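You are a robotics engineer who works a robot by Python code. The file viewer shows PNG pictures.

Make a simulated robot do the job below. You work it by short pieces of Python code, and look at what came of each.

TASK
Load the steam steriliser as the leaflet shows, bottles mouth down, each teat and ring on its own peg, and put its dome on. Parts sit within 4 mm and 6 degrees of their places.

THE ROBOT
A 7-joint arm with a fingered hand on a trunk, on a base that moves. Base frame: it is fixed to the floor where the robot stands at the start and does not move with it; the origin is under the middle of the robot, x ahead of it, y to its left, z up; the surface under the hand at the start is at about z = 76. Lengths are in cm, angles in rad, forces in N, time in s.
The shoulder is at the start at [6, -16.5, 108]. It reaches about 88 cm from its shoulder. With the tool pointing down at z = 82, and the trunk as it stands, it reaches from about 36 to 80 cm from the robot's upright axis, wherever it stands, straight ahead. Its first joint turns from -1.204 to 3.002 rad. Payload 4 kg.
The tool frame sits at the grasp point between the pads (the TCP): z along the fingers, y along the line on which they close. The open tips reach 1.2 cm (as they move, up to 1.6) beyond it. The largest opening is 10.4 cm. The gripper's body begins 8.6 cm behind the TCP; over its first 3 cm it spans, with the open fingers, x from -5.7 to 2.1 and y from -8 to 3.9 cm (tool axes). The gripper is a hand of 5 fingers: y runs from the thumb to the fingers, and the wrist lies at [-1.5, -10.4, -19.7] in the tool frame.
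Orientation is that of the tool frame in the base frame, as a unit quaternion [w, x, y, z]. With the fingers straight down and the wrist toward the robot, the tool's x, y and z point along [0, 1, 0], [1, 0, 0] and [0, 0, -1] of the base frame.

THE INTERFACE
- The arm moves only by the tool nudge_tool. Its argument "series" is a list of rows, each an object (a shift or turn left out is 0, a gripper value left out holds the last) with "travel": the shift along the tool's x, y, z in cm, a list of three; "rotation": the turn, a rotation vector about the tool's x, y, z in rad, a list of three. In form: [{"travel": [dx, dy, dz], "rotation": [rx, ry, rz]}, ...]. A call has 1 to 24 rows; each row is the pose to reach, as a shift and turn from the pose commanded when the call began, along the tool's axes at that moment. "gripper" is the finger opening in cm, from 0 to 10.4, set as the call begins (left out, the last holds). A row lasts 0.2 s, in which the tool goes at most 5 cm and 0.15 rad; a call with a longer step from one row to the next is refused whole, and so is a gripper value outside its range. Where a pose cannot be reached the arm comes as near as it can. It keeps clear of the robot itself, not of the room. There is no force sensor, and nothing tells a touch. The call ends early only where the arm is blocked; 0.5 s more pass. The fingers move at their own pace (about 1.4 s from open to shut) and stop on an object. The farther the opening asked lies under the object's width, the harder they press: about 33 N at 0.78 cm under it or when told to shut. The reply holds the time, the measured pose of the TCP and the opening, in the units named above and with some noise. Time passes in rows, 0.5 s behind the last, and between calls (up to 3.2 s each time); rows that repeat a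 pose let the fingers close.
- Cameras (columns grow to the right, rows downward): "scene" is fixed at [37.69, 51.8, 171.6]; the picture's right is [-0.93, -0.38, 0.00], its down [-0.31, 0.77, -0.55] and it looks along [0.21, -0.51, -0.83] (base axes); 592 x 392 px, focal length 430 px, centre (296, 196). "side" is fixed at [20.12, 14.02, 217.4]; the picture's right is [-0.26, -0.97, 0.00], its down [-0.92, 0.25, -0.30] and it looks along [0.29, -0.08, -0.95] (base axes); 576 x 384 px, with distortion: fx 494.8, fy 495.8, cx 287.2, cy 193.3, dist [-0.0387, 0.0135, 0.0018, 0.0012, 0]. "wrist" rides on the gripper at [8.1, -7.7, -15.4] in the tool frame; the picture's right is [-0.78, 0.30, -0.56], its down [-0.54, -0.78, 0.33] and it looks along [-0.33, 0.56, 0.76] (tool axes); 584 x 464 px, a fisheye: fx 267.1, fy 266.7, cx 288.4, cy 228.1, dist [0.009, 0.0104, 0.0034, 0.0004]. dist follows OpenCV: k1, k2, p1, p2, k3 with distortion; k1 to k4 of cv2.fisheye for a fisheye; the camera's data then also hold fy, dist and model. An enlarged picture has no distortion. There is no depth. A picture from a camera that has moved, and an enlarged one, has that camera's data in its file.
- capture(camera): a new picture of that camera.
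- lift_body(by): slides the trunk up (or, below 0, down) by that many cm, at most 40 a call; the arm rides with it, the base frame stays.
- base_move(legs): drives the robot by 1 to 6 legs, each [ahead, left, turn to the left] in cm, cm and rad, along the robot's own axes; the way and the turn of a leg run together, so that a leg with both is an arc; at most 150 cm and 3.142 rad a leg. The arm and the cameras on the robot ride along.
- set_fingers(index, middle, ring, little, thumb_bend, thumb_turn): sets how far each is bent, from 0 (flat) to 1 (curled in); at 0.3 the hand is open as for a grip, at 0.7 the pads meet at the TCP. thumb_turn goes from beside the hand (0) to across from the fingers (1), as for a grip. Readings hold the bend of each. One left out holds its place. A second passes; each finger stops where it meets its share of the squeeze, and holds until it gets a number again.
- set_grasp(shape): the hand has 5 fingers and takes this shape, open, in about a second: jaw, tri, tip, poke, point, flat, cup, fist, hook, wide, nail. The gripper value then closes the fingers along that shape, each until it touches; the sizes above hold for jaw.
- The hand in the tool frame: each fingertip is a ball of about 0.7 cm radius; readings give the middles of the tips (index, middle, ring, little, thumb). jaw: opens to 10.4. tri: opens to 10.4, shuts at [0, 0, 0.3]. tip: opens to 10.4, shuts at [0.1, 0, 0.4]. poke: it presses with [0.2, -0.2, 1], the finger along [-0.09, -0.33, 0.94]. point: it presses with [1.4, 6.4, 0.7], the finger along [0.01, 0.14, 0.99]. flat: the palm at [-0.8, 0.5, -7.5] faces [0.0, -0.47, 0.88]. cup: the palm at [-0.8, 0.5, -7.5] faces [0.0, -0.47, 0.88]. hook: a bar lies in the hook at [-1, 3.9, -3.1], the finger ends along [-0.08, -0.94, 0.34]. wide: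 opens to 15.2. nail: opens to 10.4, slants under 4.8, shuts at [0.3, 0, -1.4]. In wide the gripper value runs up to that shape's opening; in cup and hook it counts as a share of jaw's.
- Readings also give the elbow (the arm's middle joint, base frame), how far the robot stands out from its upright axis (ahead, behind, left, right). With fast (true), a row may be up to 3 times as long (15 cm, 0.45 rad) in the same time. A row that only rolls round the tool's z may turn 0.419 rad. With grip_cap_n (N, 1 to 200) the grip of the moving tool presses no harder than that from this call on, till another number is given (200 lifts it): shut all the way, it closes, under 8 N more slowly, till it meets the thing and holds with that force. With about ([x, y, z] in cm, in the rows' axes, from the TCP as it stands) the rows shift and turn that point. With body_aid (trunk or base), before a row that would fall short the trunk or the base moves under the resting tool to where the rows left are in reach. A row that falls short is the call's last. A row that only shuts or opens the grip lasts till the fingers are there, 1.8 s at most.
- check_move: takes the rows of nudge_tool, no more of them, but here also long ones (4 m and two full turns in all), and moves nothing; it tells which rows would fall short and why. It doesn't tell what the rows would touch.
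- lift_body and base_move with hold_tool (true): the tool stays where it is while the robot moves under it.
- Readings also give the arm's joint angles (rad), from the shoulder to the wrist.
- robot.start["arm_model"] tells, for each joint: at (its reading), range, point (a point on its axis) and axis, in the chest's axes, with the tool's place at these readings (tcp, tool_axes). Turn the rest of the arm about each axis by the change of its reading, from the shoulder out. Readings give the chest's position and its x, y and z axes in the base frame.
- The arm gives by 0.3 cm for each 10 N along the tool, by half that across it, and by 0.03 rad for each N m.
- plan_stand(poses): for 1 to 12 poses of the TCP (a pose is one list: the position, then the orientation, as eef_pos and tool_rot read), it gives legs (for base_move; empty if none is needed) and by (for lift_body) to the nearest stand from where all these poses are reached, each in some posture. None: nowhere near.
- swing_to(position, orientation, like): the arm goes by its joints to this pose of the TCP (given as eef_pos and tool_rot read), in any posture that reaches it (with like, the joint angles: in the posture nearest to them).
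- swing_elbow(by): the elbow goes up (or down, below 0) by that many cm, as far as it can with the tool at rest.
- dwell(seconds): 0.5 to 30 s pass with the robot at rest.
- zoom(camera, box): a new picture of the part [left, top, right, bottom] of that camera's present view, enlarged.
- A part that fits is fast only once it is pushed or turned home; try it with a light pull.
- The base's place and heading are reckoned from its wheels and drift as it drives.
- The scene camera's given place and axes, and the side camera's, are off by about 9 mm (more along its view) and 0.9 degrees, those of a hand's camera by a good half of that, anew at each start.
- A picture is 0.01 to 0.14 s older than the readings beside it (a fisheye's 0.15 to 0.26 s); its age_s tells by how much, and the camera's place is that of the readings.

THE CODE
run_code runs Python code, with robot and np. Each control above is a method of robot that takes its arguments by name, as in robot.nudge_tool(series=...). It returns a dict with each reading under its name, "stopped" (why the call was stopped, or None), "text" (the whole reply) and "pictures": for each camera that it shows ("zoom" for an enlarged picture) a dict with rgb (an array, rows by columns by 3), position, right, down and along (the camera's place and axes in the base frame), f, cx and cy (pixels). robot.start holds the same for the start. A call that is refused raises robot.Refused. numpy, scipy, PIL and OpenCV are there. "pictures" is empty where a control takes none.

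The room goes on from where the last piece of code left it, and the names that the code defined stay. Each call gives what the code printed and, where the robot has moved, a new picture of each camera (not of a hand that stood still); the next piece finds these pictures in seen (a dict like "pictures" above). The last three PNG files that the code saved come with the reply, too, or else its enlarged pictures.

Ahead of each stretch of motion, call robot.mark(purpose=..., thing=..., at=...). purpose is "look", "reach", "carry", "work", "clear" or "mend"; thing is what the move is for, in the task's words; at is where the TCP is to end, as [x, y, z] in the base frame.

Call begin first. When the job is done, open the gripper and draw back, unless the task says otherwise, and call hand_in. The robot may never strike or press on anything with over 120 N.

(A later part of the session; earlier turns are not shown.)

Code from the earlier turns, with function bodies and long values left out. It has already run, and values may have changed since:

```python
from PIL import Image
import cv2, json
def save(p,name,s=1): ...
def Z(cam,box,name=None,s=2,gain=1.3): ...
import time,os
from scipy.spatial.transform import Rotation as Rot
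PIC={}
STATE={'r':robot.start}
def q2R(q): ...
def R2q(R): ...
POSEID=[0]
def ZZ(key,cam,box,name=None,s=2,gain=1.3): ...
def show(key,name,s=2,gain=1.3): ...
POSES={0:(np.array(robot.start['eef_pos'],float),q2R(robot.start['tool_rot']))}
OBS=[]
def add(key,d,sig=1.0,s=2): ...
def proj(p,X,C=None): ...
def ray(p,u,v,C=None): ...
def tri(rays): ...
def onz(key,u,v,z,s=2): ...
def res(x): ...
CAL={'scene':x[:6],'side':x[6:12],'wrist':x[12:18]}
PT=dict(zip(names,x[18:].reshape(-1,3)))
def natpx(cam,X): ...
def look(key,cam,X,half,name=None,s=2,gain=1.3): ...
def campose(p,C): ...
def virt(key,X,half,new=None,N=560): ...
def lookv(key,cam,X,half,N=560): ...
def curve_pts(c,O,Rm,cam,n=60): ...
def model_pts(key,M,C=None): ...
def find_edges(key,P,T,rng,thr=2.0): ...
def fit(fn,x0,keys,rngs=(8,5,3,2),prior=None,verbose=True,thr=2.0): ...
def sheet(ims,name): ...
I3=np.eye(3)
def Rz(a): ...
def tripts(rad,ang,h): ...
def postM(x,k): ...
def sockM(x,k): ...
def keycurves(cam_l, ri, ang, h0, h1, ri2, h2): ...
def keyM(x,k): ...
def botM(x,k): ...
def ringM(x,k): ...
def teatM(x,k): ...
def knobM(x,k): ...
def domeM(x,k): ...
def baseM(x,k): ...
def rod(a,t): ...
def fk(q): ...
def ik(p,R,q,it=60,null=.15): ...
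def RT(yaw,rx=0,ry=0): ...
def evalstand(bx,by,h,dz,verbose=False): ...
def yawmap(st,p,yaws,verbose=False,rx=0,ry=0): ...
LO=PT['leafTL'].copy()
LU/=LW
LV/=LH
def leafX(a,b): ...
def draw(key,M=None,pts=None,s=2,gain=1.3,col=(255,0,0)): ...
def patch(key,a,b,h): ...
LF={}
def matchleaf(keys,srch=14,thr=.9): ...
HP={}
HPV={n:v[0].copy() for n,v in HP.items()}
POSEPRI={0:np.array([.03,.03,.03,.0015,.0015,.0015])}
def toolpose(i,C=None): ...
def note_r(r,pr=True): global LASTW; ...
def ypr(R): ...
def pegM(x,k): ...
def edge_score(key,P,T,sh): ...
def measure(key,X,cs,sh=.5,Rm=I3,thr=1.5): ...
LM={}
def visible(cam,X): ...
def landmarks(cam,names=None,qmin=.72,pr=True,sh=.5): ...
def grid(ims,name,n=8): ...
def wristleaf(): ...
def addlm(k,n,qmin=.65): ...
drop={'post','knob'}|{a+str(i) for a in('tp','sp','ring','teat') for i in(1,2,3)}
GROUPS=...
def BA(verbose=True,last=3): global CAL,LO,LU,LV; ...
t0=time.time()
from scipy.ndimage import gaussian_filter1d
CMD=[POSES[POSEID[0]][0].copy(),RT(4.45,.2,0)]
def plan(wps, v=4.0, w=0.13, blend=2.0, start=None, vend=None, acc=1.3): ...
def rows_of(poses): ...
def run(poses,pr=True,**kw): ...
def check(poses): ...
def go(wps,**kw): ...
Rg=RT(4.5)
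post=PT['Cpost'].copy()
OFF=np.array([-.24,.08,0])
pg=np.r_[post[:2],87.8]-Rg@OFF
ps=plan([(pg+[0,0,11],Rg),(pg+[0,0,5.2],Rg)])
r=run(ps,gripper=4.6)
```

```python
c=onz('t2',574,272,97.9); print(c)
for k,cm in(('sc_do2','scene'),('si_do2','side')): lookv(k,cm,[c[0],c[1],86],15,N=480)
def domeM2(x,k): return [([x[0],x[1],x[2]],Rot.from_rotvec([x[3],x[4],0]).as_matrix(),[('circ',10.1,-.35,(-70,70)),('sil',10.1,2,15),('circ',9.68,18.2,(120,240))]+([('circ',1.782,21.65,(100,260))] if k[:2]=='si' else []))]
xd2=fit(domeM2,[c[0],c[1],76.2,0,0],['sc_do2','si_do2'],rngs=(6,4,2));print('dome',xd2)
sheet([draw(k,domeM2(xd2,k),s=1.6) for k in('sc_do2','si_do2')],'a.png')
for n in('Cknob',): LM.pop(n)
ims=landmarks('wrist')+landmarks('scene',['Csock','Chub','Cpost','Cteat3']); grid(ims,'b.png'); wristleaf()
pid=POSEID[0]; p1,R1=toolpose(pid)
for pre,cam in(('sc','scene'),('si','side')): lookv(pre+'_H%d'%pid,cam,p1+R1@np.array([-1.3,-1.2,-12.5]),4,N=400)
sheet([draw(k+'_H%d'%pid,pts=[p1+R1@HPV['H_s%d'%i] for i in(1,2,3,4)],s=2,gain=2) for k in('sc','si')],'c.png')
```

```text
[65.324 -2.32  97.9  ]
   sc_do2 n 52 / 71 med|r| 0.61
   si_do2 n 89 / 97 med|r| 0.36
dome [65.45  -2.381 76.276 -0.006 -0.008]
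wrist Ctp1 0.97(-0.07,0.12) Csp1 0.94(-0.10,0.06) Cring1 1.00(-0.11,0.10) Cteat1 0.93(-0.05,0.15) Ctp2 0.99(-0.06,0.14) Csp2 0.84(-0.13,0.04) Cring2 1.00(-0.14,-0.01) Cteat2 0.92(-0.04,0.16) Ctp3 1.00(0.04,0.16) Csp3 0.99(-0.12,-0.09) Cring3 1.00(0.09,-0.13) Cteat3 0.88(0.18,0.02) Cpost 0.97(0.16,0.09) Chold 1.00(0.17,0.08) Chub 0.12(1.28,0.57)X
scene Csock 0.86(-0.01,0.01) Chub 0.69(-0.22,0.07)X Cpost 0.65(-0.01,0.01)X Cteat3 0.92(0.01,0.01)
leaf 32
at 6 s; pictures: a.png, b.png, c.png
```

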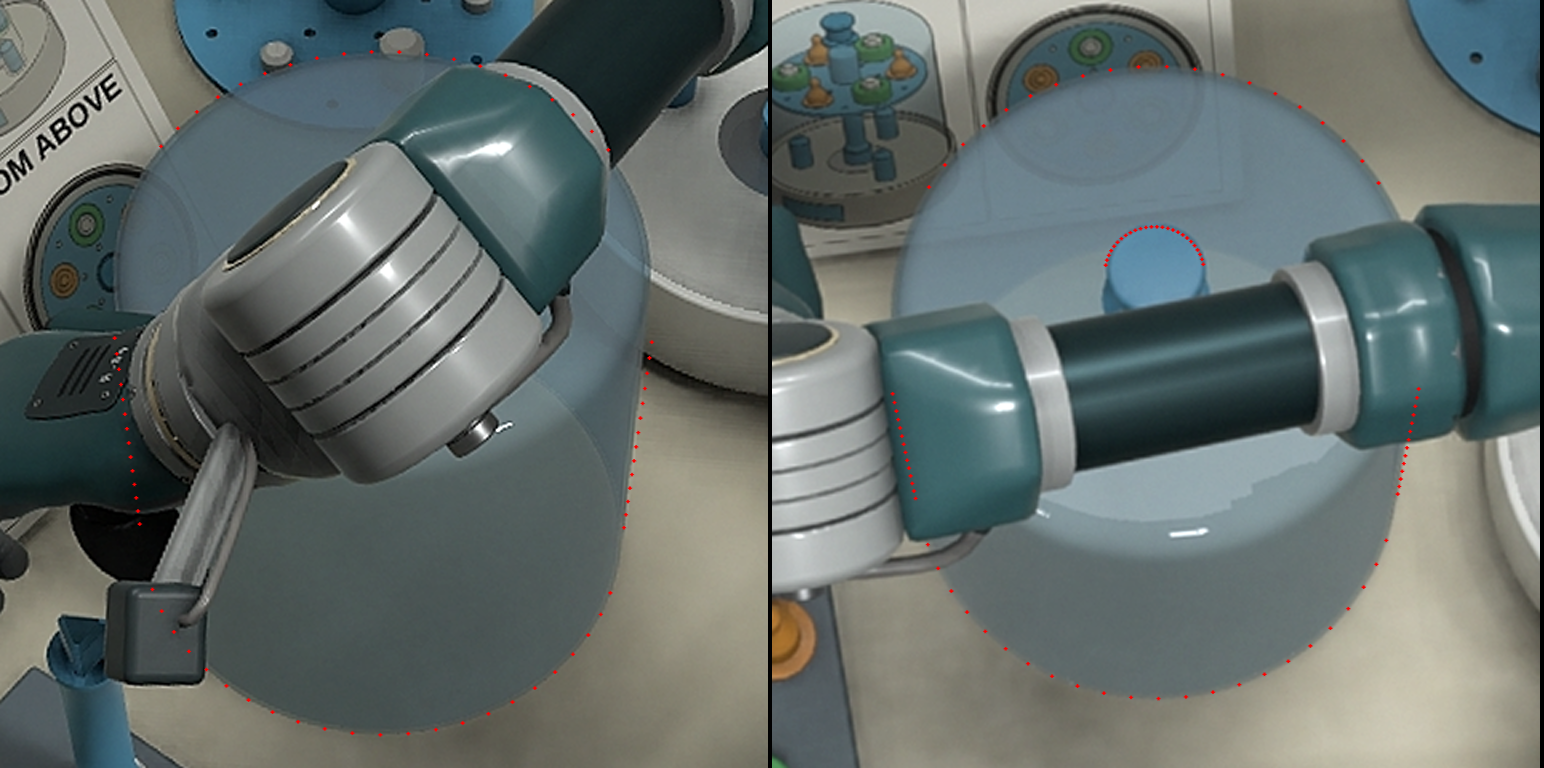

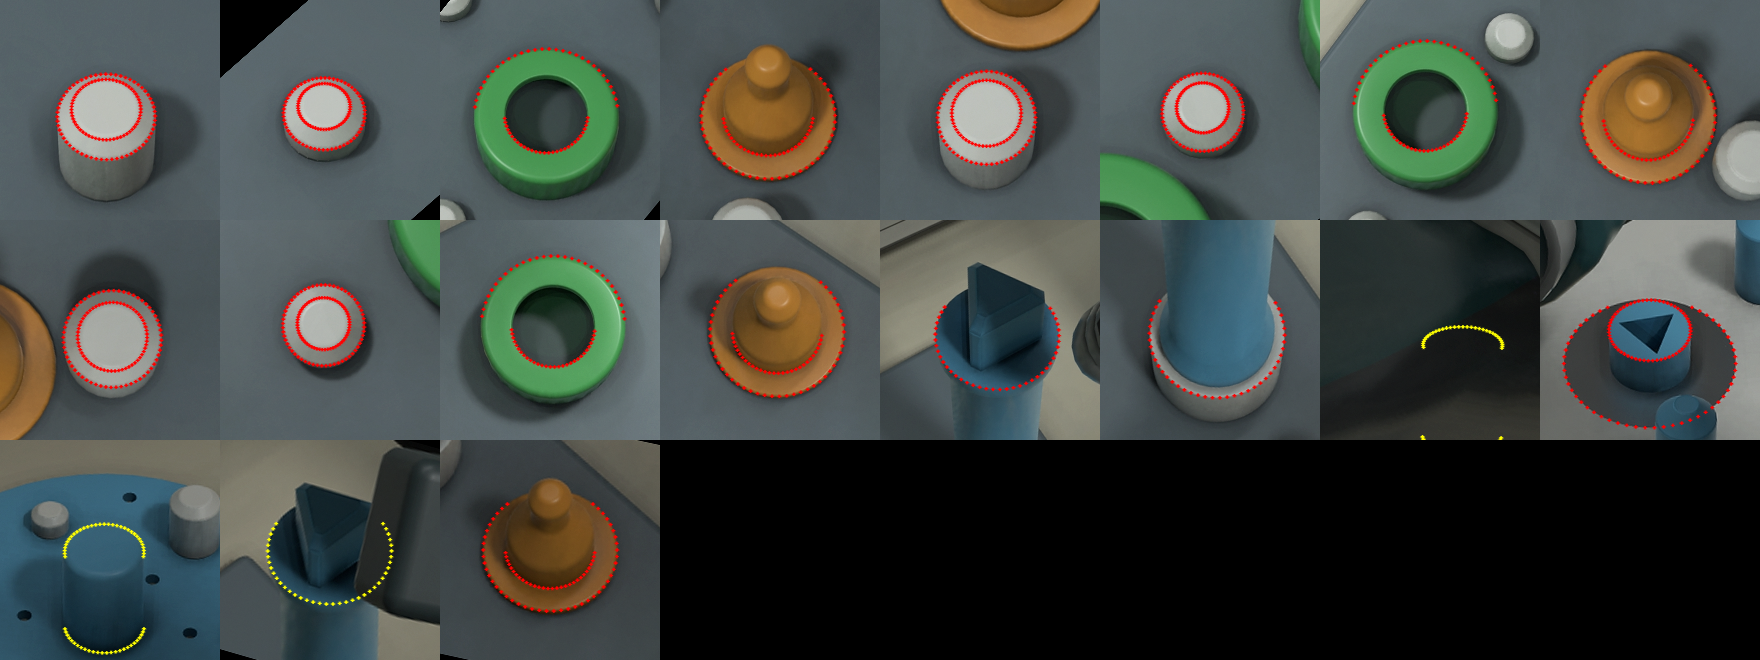

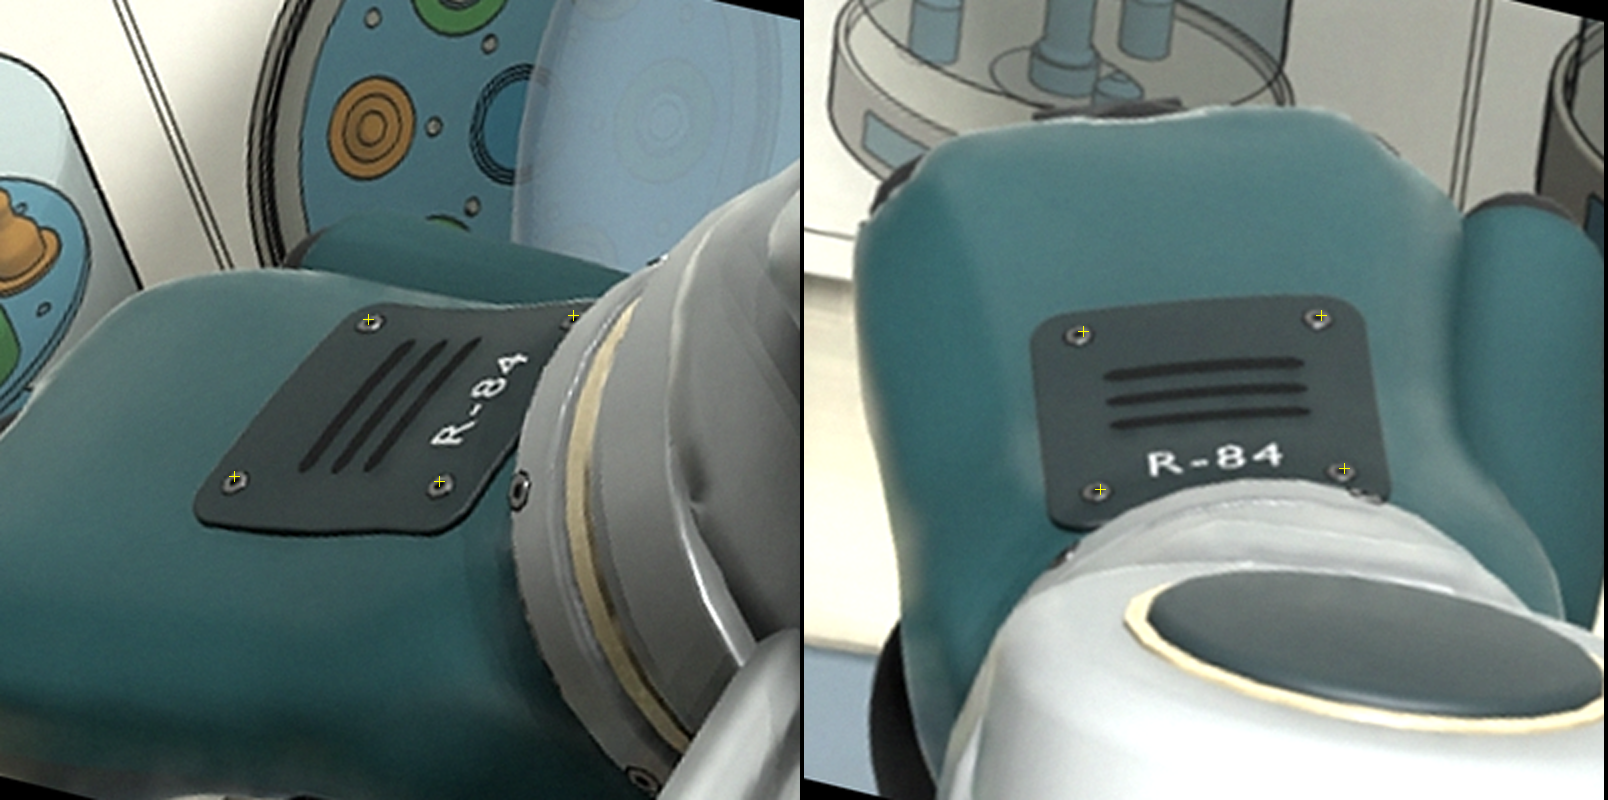

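```python
add('sc_H3',dict(H_s1=(234,481),H_s2=(369,322),H_s4=(440,485)),.8);add('si_H3',dict(H_s1=(275,334),H_s2=(514,318),H_s3=(537,471),H_s4=(293,492)),.8)
BA()
for n in('Cpost','Chold','Csock','Ctp1','Cring3'):print(n,PT[n])
r=STATE['r']; pc=np.array(r['chest position']); Rc=np.array(r['chest axes']).T
t,Rt,ps,ax=fk(np.array(r['joint angles'])); print(Rc@t+pc,r['eef_pos']); J=ps@Rc.T+pc; A=ax@Rc.T; print(J,A)
def armspheres(q,pc,Rc):
    t,Rt,ps,ax=fk(q); J=ps@Rc.T+pc; A=ax@Rc.T; t=Rc@t+pc; Rt=Rc@Rt; S=[]
    for s in(-3,0,3): S.append((J[3]+A[3]*s*1.1,6.0,'elbow'))
    for s in(-2.5,0,2.5): S.append((J[5]+A[5]*s,5.6,'wrist'))
    for s in np.linspace(-3,17,7): S.append((J[4]+A[4]*s,4.8 if (s<5 or s>12) else 3.6,'fore'))
    for s in np.linspace(-2,18,6): S.append((J[2]+A[2]*s,5.3,'upper'))
    S.append((t+Rt@[-1.5,-6,-13.9],4.2,'flange')); S.append((t+Rt@[8.6,-8.5,-16.5],2.7,'cam'))
    return S
ims=[]
for k in('t1','t2'):
    im=draw(k,s=1.5); pos=campose(PIC[k],CAL)[0]
    for c,rad,n in armspheres(np.array(r['joint angles']),pc,Rc):
        uv=proj(PIC[k],c)*1.5; cv2.circle(im,(int(uv[0]),int(uv[1])),int(1.5*PIC[k]['f']*rad/((c-pos)@campose(PIC[k],CAL)[1][:,2])),(255,0,0),1)
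    ims.append(im)
sheet(ims,'a.png')
ZZ('t4','scene',[280,30,540,200],'b.png',gain=1.8)
```

```text
it 11 cost 193.37949500513983 n 907
scene [0.253 0.217 2.392] [  4.1 -16.1   3.2] sd [0.199 0.149 0.221] [1.7 2.3 2.6]
side [ 0.185 -0.298 -0.061] [10.  -4.5 -1.7] sd [0.2   0.241 0.321] [1.9 1.4 3. ]
wrist [0.138 0.146 0.066] [-5.6 -6.   0.7] sd [0.049 0.065 0.098] [2.4 2.  2.6]
('pose', 0) [0.094 0.13  0.024] [-0.5  0.7 -0.9] sd [0.069 0.065 0.026] [1.  1.  1.4]
('pose', 1) [-0.032 -0.022 -0.032] [ 1.2  2.3 -2.1] sd [0.032 0.031 0.026] [1.  1.  1.4]
('pose', 3) [ 0.031  0.024 -0.008] [ 0.5 -3.   1.7] sd [0.033 0.032 0.035] [1.  1.  1.4]
  bad [('w0_L3', 'L52', [-2.9, -4.1])]
Cpost [68.203 14.723 89.187]
Chold [68.189 14.723 78.683]
Csock [ 56.606 -24.973  83.536]
Ctp1 [66.863 37.452 78.385]
Cring3 [56.804 18.006 78.505]
[67.809 15.269 93.183] [68.17, 15.01, 92.94]
[[ 20.27   -0.692 108.099]
 [ 20.812  -7.671 108.107]
 [ 30.288 -11.437 107.88 ]
 [ 53.129 -18.414 107.672]
 [ 55.895  -8.498 109.382]
 [ 57.527  12.917 112.906]
 [ 60.825  13.189 108.52 ]] [[ 0.077 -0.997  0.   ]
 [-0.025 -0.002 -1.   ]
 [ 0.929 -0.37  -0.022]
 [-0.04  -0.159  0.986]
 [ 0.075  0.984  0.162]
 [-0.794  0.157 -0.587]
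 [ 0.6    0.049 -0.799]]
at 6 s; pictures: a.png, b.png
```

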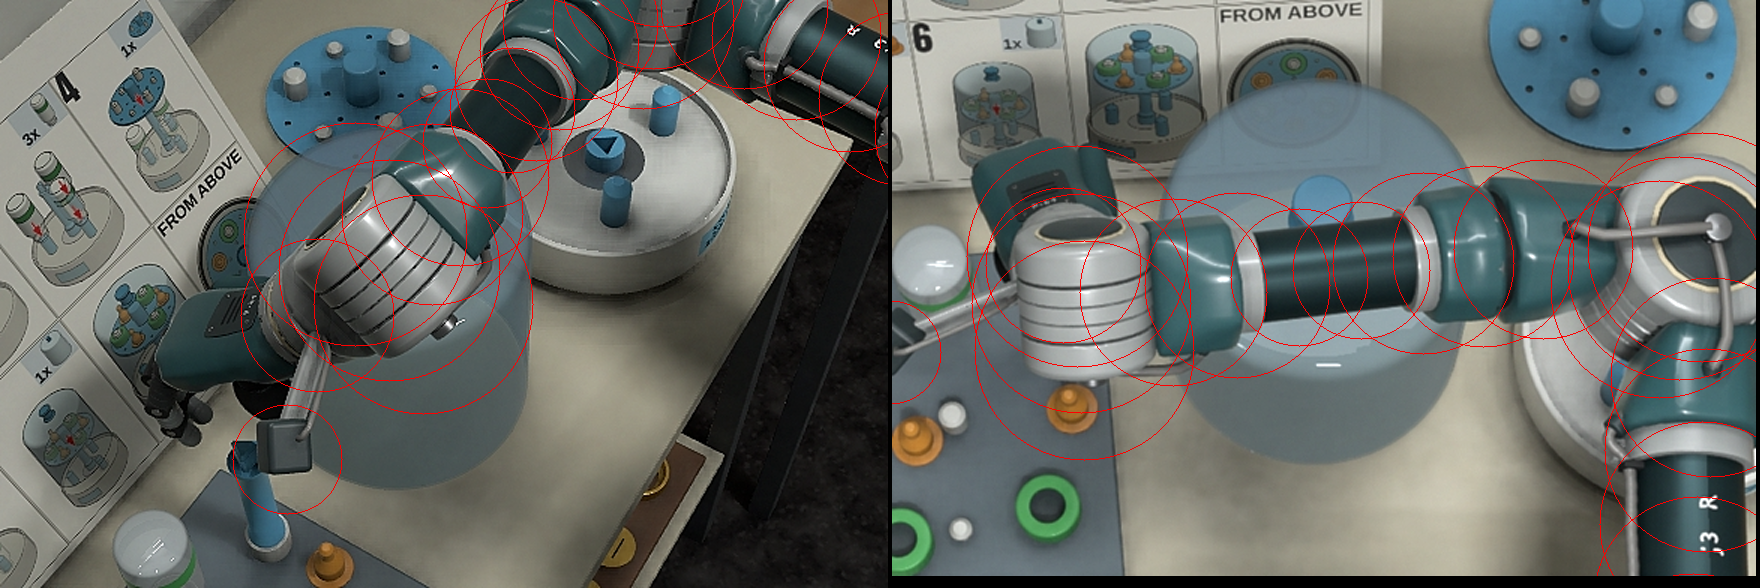

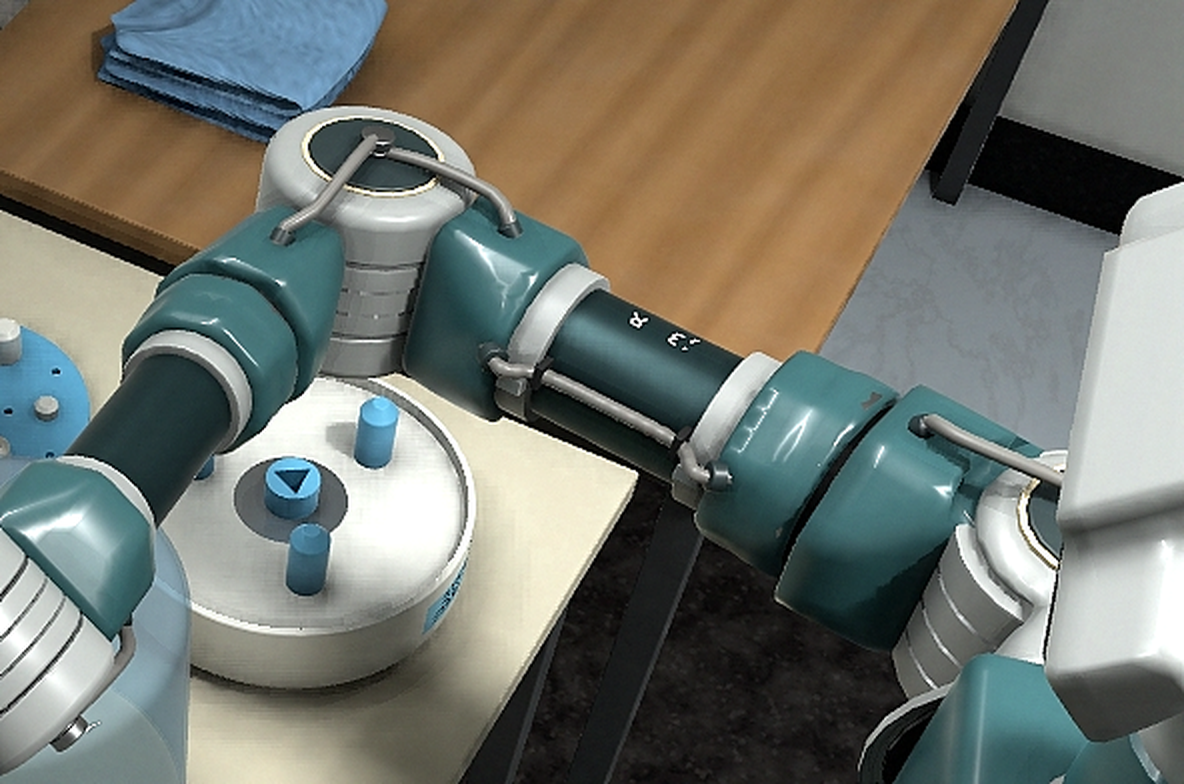

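```python
DOME=np.array([65.3,-2.3])
def tgt(p,R):
    # commanded pose that should give the actual pose (p,R), from the present tracking error
    pa,Ra=toolpose(POSEID[0]); return p-(pa-CMD[0]), (CMD[1]@Ra.T)@R
pa,Ra=toolpose(POSEID[0]); print(pa,ypr(Ra),CMD[0],ypr(CMD[1]))
pg=np.r_[PT['Cpost'][:2],87.9]-Rg@[0,.08,0]
pc_=pg-(pa-CMD[0])
robot.mark(purpose='reach',thing='post',at=pg.tolist())
r=go([(pc_,CMD[1])],v=2.5)
r=run([tuple(CMD)],gripper=0,grip_cap_n=22)
```

```text
[68.201 15.034 92.932] [4.55 0.07 0.11] [68.178 14.976 93.   ] [4.5 0.  0. ]
pose 4 t 6.8 stopped None [68.02 14.7  87.89] yaw/rx/ry [4.46 0.32 0.01] open 4.6 q [1.47, 0.473, -1.461, 1.89, -2.272, 1.545, -1.752] elbow [52.93, -19.18, 105.04] chest [13.88, 8.12, 108.11]
   err [-0.08   0.041 -0.078] [-0.01  0.32 -0.04] bend [0.52, 0.53, 0.95, 0.96, 0.51, 1.0] tips [[0.85, 2.98, 0.37], [-0.86, 3.01, 0.4], [-2.54, -0.69, -5.54], [-3.61, -0.83, -6.08], [-0.01, -2.97, 0.21]]
pose 5 t 8.8 stopped None [68.03 14.71 87.92] yaw/rx/ry [4.46 0.24 0.09] open 1.49 q [1.47, 0.473, -1.461, 1.89, -2.274, 1.545, -1.752] elbow [52.93, -19.18, 105.04] chest [13.88, 8.12, 108.11]
   err [-0.07   0.051 -0.048] [ 0.07  0.25 -0.04] bend [0.67, 0.65, 0.96, 0.97, 0.62, 1.0] tips [[0.92, 0.98, 0.45], [-0.92, 1.43, 0.33], [-2.45, -0.71, -5.71], [-3.61, -0.79, -6.35], [0.11, -1.65, 0.2]]
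at 9 s; pictures: scene, wrist, side
```

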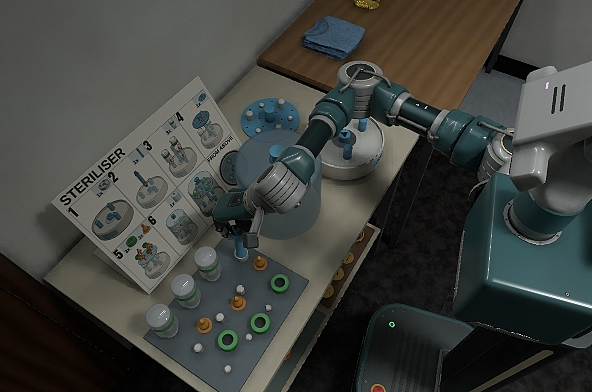

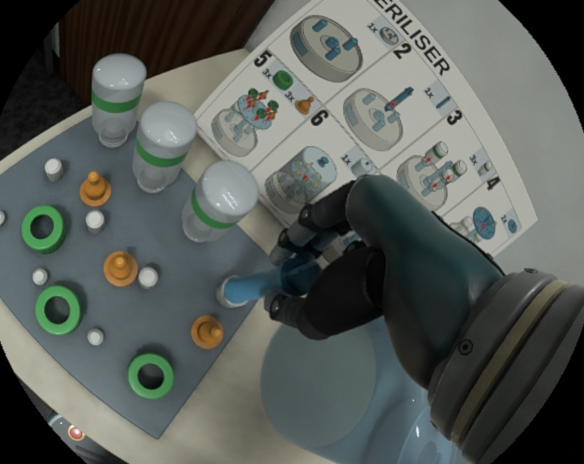

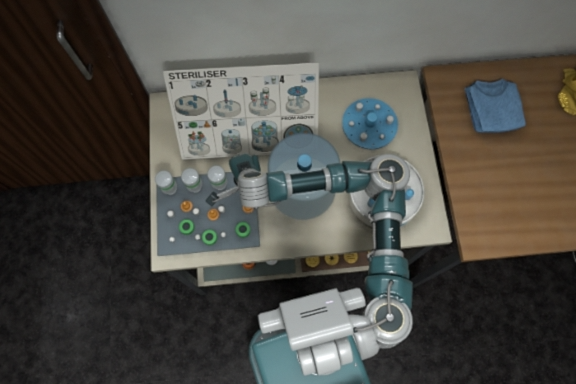

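```python
lookv('g1','wrist',[68.2,14.7,86],6); lookv('g2','scene',[68.2,14.7,85],7)
def postFull(x,k,lower=True):
    # origin: underside of lower collar; x: xyz, tilt x,y
    R=Rot.from_rotvec([x[3],x[4],0]).as_matrix()
    return [(x[:3],R,[('sil',1.1,1.5,7.5),('circ',1.35,.3,(-90,90)),('circ',1.35,10.55,(-60,60))])]
x0=np.r_[PT['Chold'],0,0]
xx=fit(postFull,x0,['g1','g2'],rngs=(8,5,3),prior=[1,1,.01,.1,.1]);print(xx-x0)
pa,Ra=toolpose(POSEID[0]); tp=np.array(STATE['r']['fingertips'])[[0,1,4]]@Ra.T+pa
Image.fromarray(draw('g1',postFull(xx,0),pts=tp,gain=2)).save('a.png');Image.fromarray(draw('g2',postFull(xx,0),pts=tp,gain=2)).save('b.png')
```

```text
g1 n 42 / 78 med|r| 0.94
   g2 n 44 / 78 med|r| 1.41
[-0.282  0.147  0.002  0.019  0.011]
at 9 s; pictures: a.png, b.png
```

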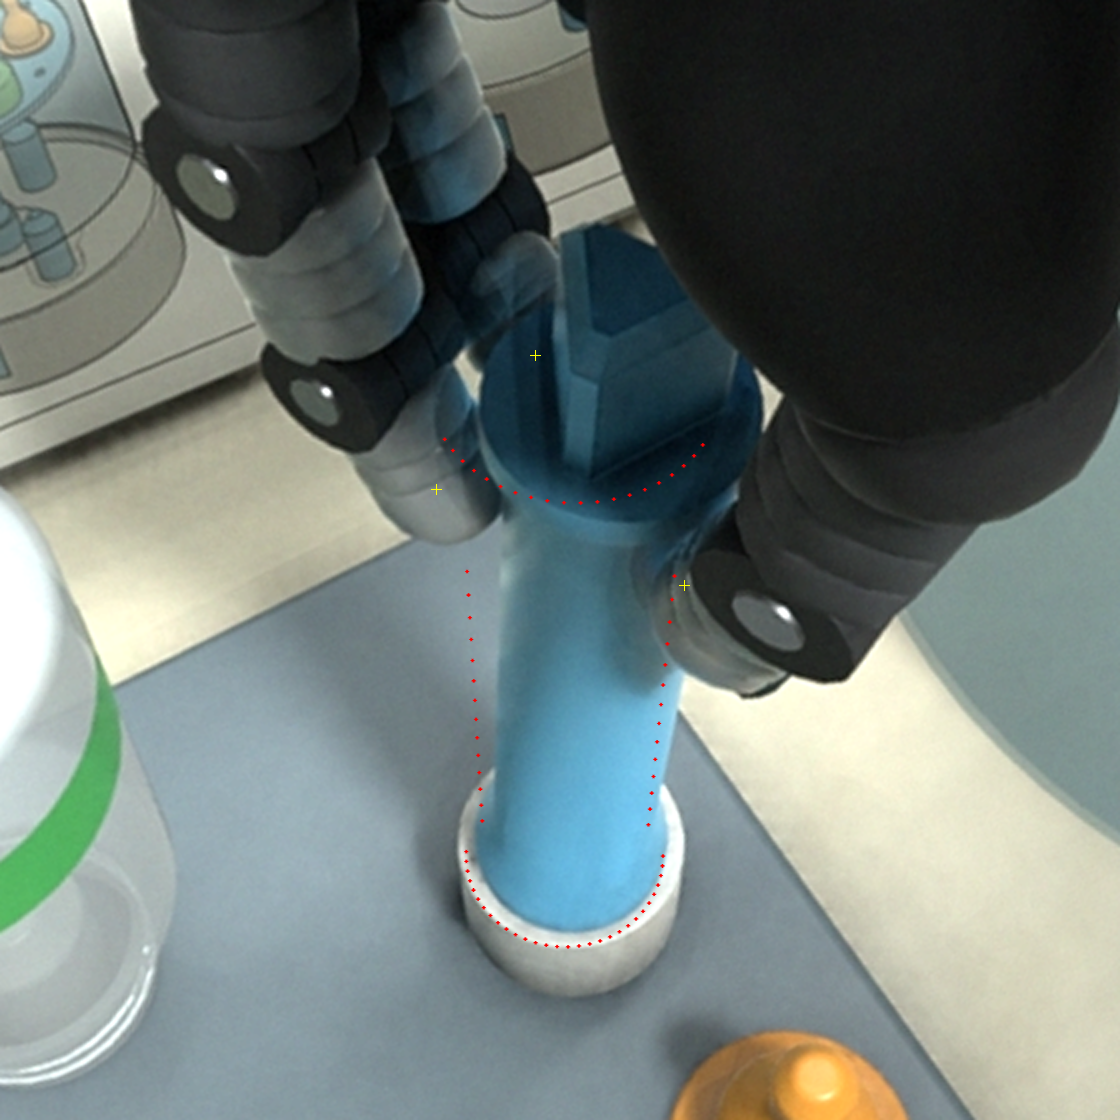

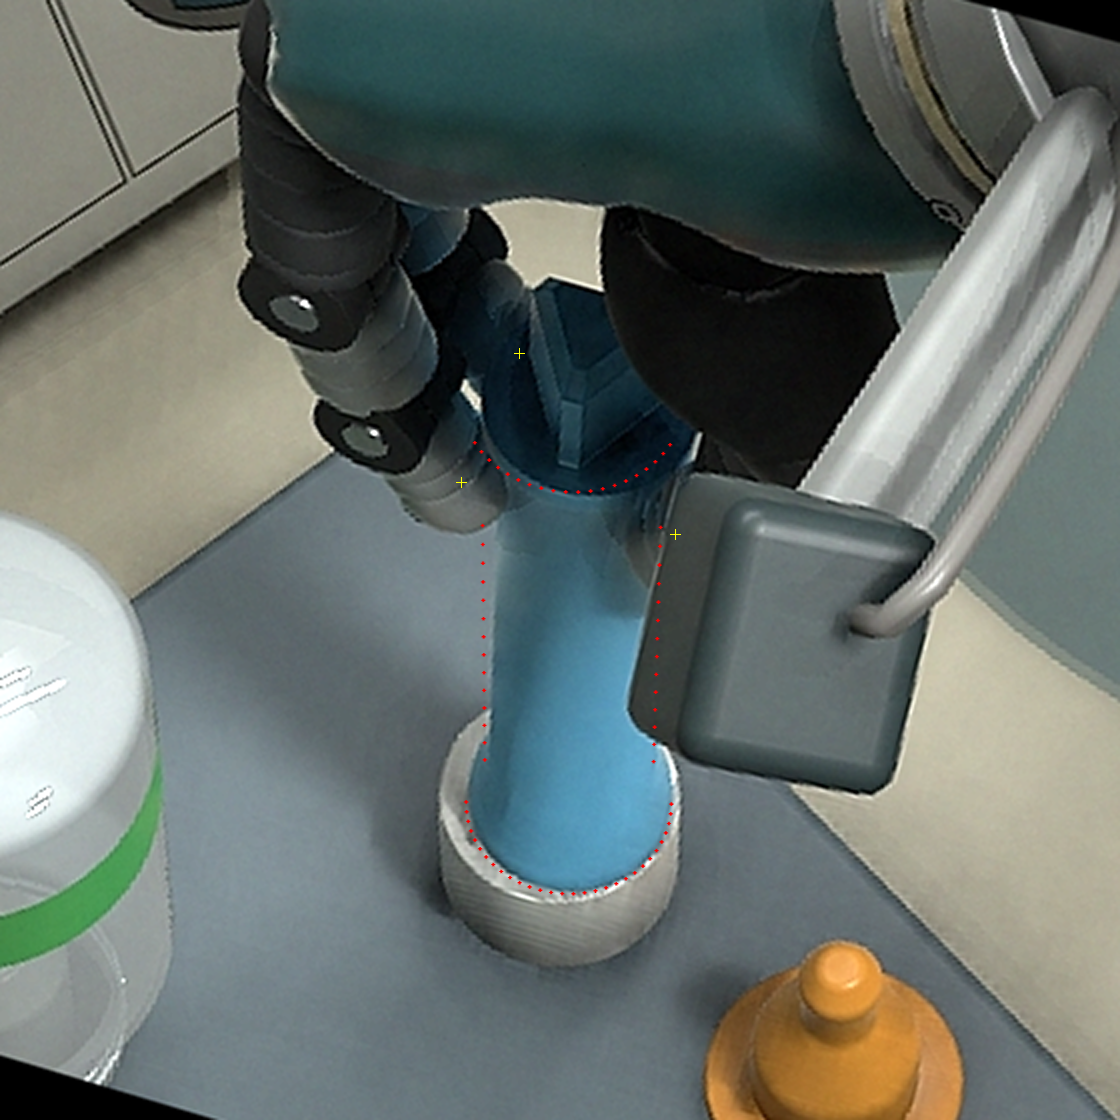

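```python
def carry(p_to,R_to,ztop,up=3.0,down=3.0,via=None,**kw):
    p0,R0=CMD; p_to=np.array(p_to,float); W=[(np.r_[p0[:2],ztop],R0)]
    for v_ in via or []: W.append(v_)
    W+=[(np.r_[p_to[:2],ztop],R_to),(p_to,R_to)]; return plan(W,**kw)
Rs=RT(10.2); ph=np.r_[PT['Csock'][:2],95.9]-Rs@[-.2,0,0]
p0=CMD[0]
ps=plan([(p0+[0,0,9],CMD[1]),(np.r_[66.5,13.5,110.5],RT(5)),(np.r_[58,-14,111.5],RT(9)),(np.r_[ph[:2],108],Rs),(ph,Rs)],blend=2.2,v=4.2)
def showpath(ps,bottom=0):
    for p,R in ps: print(p.round(1),ypr(R)[0],'dome dist %.1f'%np.linalg.norm(p[:2]-DOME),'bottom %.1f'%(p[2]-bottom))
showpath(ps,10.9); check(ps)
```

```text
[68.1 14.7 89.1] 4.5 dome dist 17.2 bottom 78.2
[68.1 14.7 91.5] 4.5 dome dist 17.2 bottom 80.6
[68.1 14.6 95.2] 4.51 dome dist 17.2 bottom 84.3
[67.8 14.4 99.2] 4.59 dome dist 16.9 bottom 88.3
[ 67.3  14.1 103.3] 4.73 dome dist 16.5 bottom 92.4
[ 66.8  13.7 107.4] 4.9 dome dist 16.1 bottom 96.5
[ 65.9  11.5 110.3] 5.29 dome dist 13.8 bottom 99.4
[ 64.7   7.6 110.7] 5.86 dome dist 9.9 bottom 99.8
[ 63.5   3.6 110.9] 6.43 dome dist 6.2 bottom 100.0
[ 62.2  -0.3 111. ] 7.0 dome dist 3.7 bottom 100.1
[ 61.   -4.2 111.1] 7.57 dome dist 4.7 bottom 100.2
[ 59.8  -8.1 111.3] 8.14 dome dist 8.0 bottom 100.4
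[ 58.6 -12.  111.4] 8.71 dome dist 11.8 bottom 100.5
[ 57.8 -16.  110.8] 9.22 dome dist 15.6 bottom 99.9
[ 57.2 -19.9 109.6] 9.66 dome dist 19.4 bottom 98.7
[ 56.7 -23.5 107.8] 10.06 dome dist 22.9 bottom 96.9
[ 56.6 -24.7 104.1] 10.2 dome dist 24.1 bottom 93.2
[ 56.6 -24.8 100.7] 10.2 dome dist 24.1 bottom 89.8
[ 56.6 -24.8  98.3] 10.2 dome dist 24.1 bottom 87.4
[ 56.6 -24.8  96.6] 10.2 dome dist 24.1 bottom 85.7
[ 56.6 -24.8  95.9] 10.2 dome dist 24.1 bottom 85.0
check: 21 rows; every row is in reach
fingertips at the last pose, as now bent (base frame): [[57.3, -23.7, 95.5], [58.0, -25.4, 95.5], [56.2, -27.4, 101.6], [56.3, -28.5, 102.2], [54.9, -25.0, 95.7]]
at 9 s; pictures: scene, wrist, side
```

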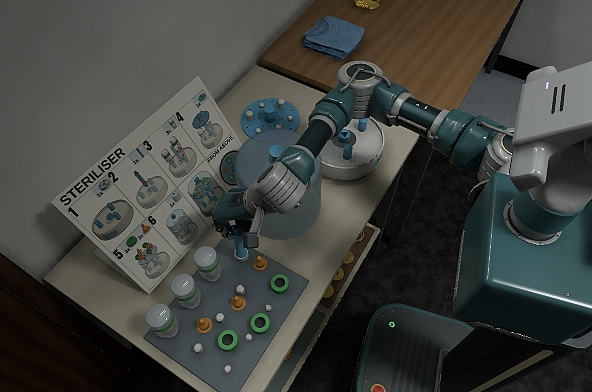

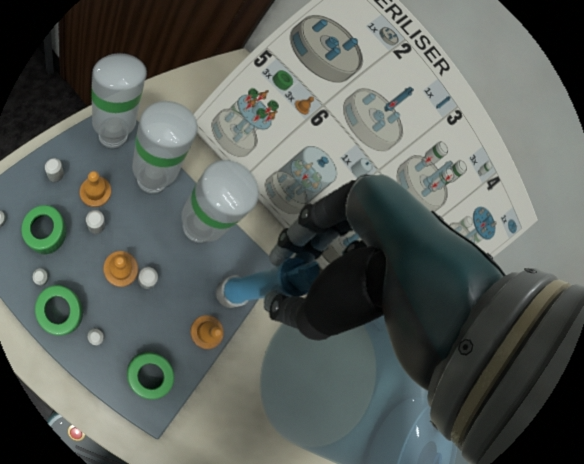

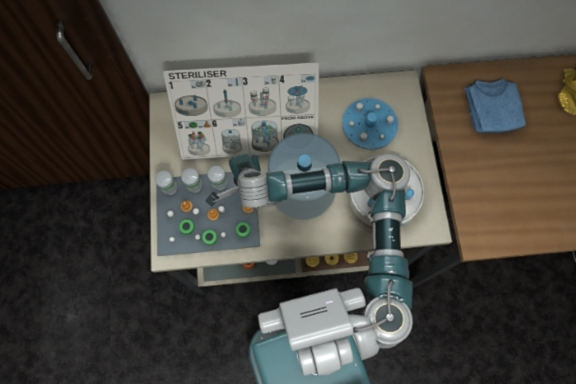

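```python
ps2=[(p0+[0,0,.4],CMD[1]),(p0+[0,0,1.1],CMD[1]),(p0+[0,0,2.2],CMD[1]),(p0+[0,0,4.1],CMD[1])]+ps[2:]
robot.mark(purpose='carry',thing='post',at=ph.tolist())
r=run(ps2)
lookv('g1','wrist',[56.6,-25,89],7.5); lookv('g2','scene',[56.6,-25,89],7)
x0=np.r_[PT['Csock']+[0,0,3.1],0,0]
Image.fromarray(draw('g1',postFull(x0,0),gain=1.3)).save('a.png');Image.fromarray(draw('g2',postFull(x0,0),gain=1.5)).save('b.png')
```

```text
pose 6 t 13.8 stopped None [ 56.58 -24.8   95.87] yaw/rx/ry [ 9.98  0.01 -0.16] open 1.13 q [1.56, 1.772, -1.29, 2.208, -1.641, 1.182, -2.765] elbow [18.5, -41.69, 108.5] chest [13.55, 7.7, 107.94]
   err [ 0.009 -0.024 -0.03 ] [-0.16 -0.01 -0.22] bend [0.69, 0.66, 1.0, 1.0, 0.62, 1.0] tips [[0.9, 0.83, 0.42], [-0.75, 1.26, 0.41], [-2.51, -0.39, -6.59], [-3.71, -0.58, -7.1], [-0.04, -1.61, 0.2]]
at 14 s; pictures: scene, wrist, side, a.png, b.png
```

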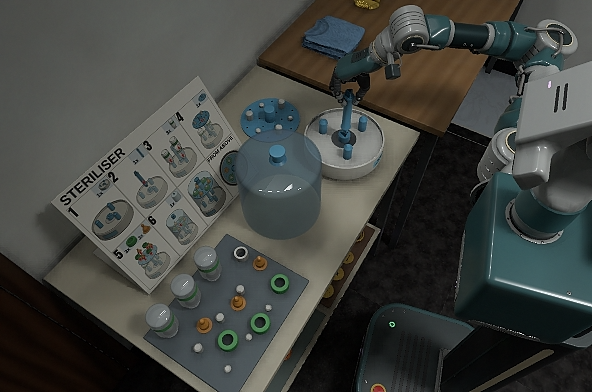

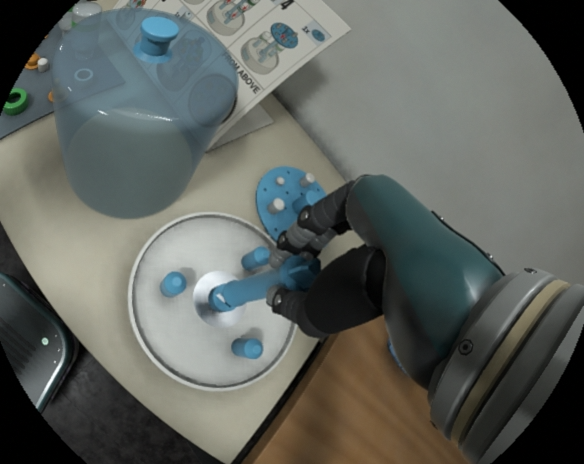

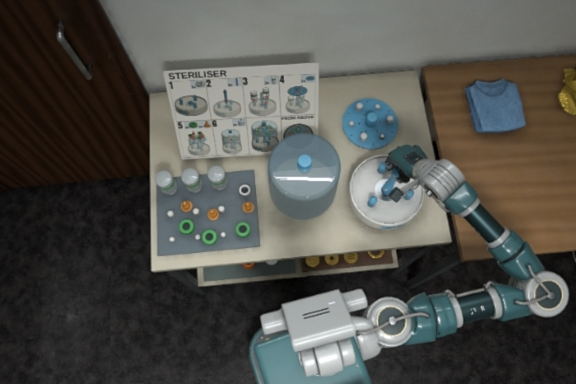

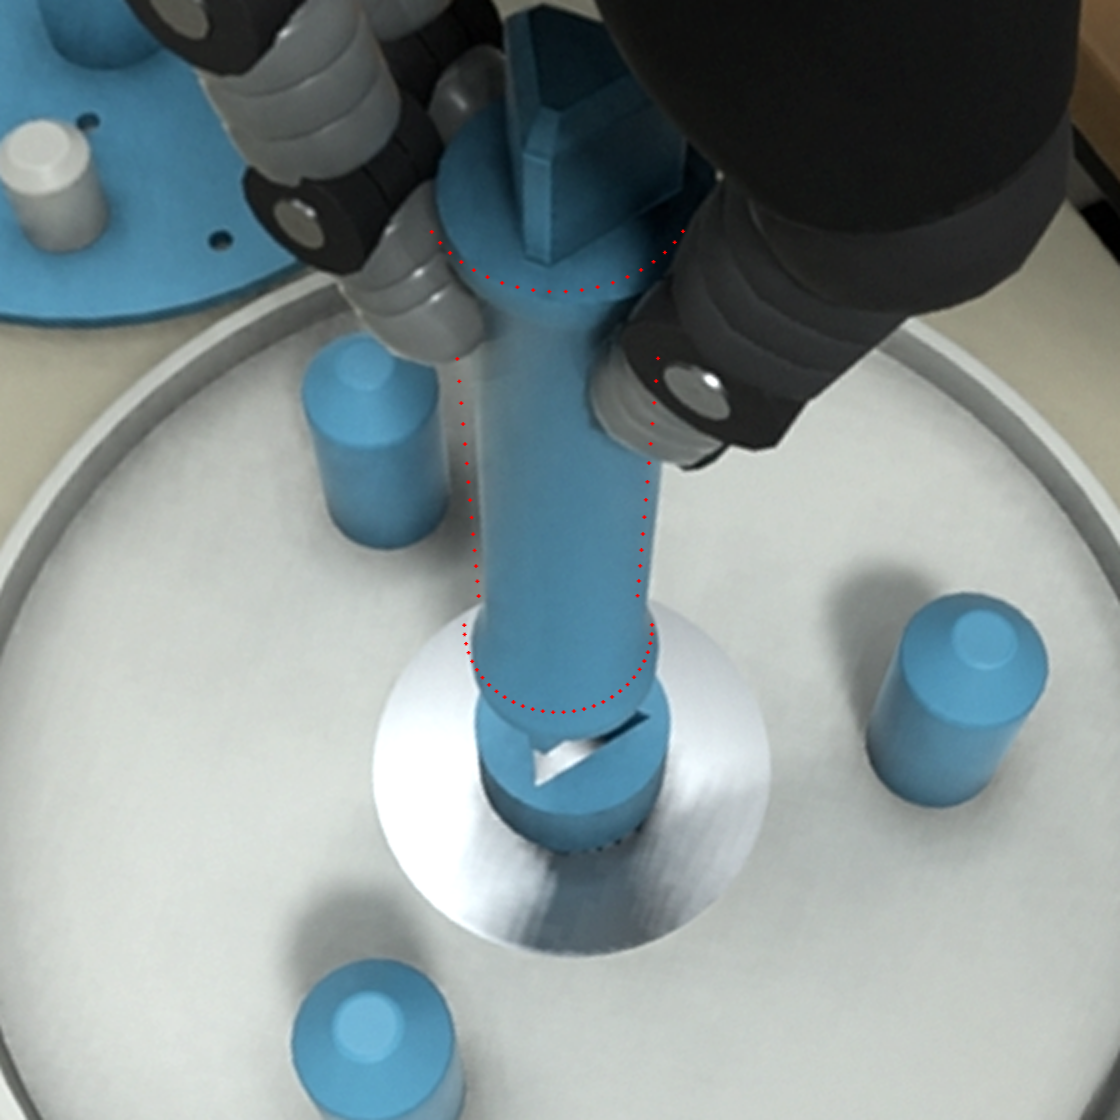

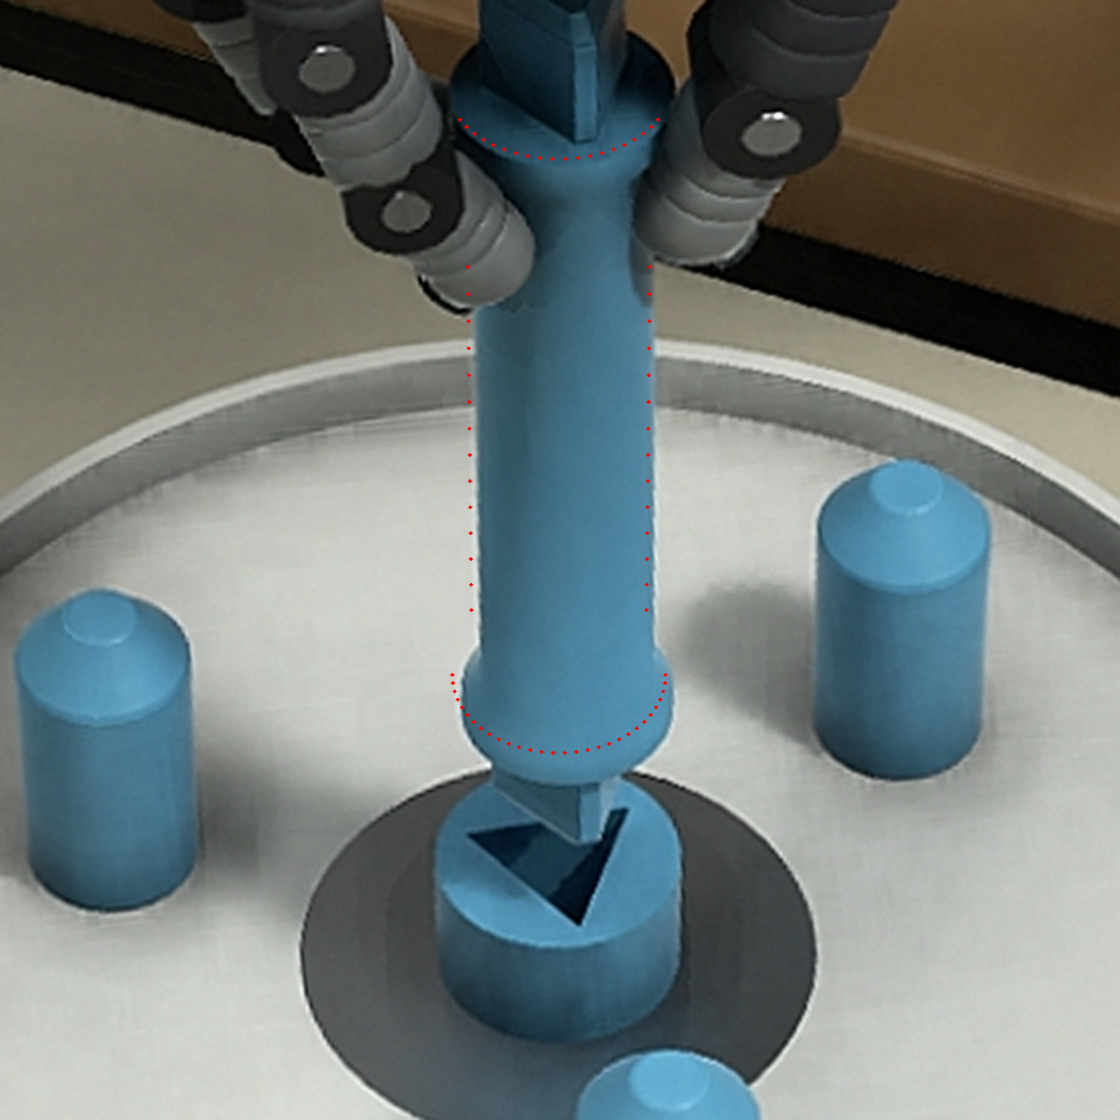

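```python
def bpM(x,k): return [(x[:3],I3,[('circ',x[3],0,(-120,120)),('circ',x[4],x[5],'near'),('circ',x[3],x[6],(-70,70)),('sil',x[3],-3.3,-.5)])]
sk=PT['Csock']
for i in range(3):
    a=-.06+i*2*np.pi/3; c=np.r_[sk[:2]+6.2*np.array([np.cos(a),np.sin(a)]),85.3]; ks=['sc6_bp%d'%i,'si_ba']
    lookv(ks[0],'scene',c-[0,0,1.5],3,N=260)
    x=fit(bpM,np.r_[c,1.11,.45,.68,-3.75],[ks[0],'si_ba'] if i!=1 else [ks[0]],rngs=(6,4,2),prior=[1,1,1 if i!=1 else .01,1,1,1,1]); print(i,x)
    PT['Cbp%d'%i]=x[:3].copy()
    if i==0: shp=x[3:]
    LM['Cbp%d'%i]=(x[:3],[('circ',shp[0],0,(-120,120)),('circ',shp[1],shp[2],'near'),('sil',shp[0],-2,-.3)],2.6)
GROUPS.append(['Cbp0','Cbp1','Cbp2'])
PT['Cknob2']=np.r_[DOME,97.95]; LM['Cknob2']=(PT['Cknob2'].copy(),[('circ',1.782,0,(60,300)),('circ',1.987,-2.9,(-95,95))],3.8)
LM.pop('Cpost'); LM.pop('Chub')
nb=['Cbp0','Cbp1','Cbp2','Csock','Cknob2']
ims=landmarks('wrist',nb+['Cring3'],qmin=.6)+landmarks('scene',nb)+landmarks('side',nb); grid(ims,'a.png'); print(addlm('si_ba','Cbp0'),addlm('si_ba','Cbp2'))
wristleaf()
pid=POSEID[0]; p1,R1=toolpose(pid)
for pre,cam in(('sc','scene'),('si','side')): lookv(pre+'_H%d'%pid,cam,p1+R1@np.array([-1.3,-1.2,-12.5]),4,N=400)
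sheet([draw(k+'_H%d'%pid,pts=[p1+R1@HPV['H_s%d'%i] for i in(1,2,3,4)],s=2,gain=2) for k in('sc','si')],'b.png')
lookv('g3','side',[56.6,-25,88],7); Image.fromarray(draw('g3',postFull(x0,0),gain=1.3)).save('c.png')
```

```text
sc6_bp0 n 117 / 121 med|r| 0.45
   si_ba n 119 / 121 med|r| 0.31
0 [ 62.791 -25.377  85.194   1.131   0.439   0.739  -3.636]
   sc6_bp1 n 116 / 121 med|r| 0.32
1 [ 53.843 -19.417  85.3     1.138   0.477   0.766  -3.629]
   sc6_bp2 n 119 / 121 med|r| 0.34
   si_ba n 119 / 121 med|r| 0.25
2 [ 53.201 -30.135  85.372   1.123   0.464   0.646  -3.755]
wrist Cbp0 0.72(0.19,0.21) Cbp1 0.69(0.23,0.17) Cbp2 0.87(0.18,0.11) Csock 0.53(0.21,0.09)X Cknob2 0.75(0.11,0.36)
scene Cbp0 0.88(0.01,-0.00) Cbp1 0.85(-0.00,0.01) Cbp2 0.85(-0.01,0.09) Csock 0.85(-0.01,0.01) Cknob2 0.69(-0.02,-0.01)X
side Cbp0 0.77(-0.01,0.03) Cbp1 0.76(0.02,0.01) Cbp2 0.59(0.00,0.05)X Csock 0.57(0.01,-0.02)X Cknob2 0.49(0.03,-0.04)X
0.91 0.79
leaf 18
at 14 s; pictures: a.png, b.png, c.png
```

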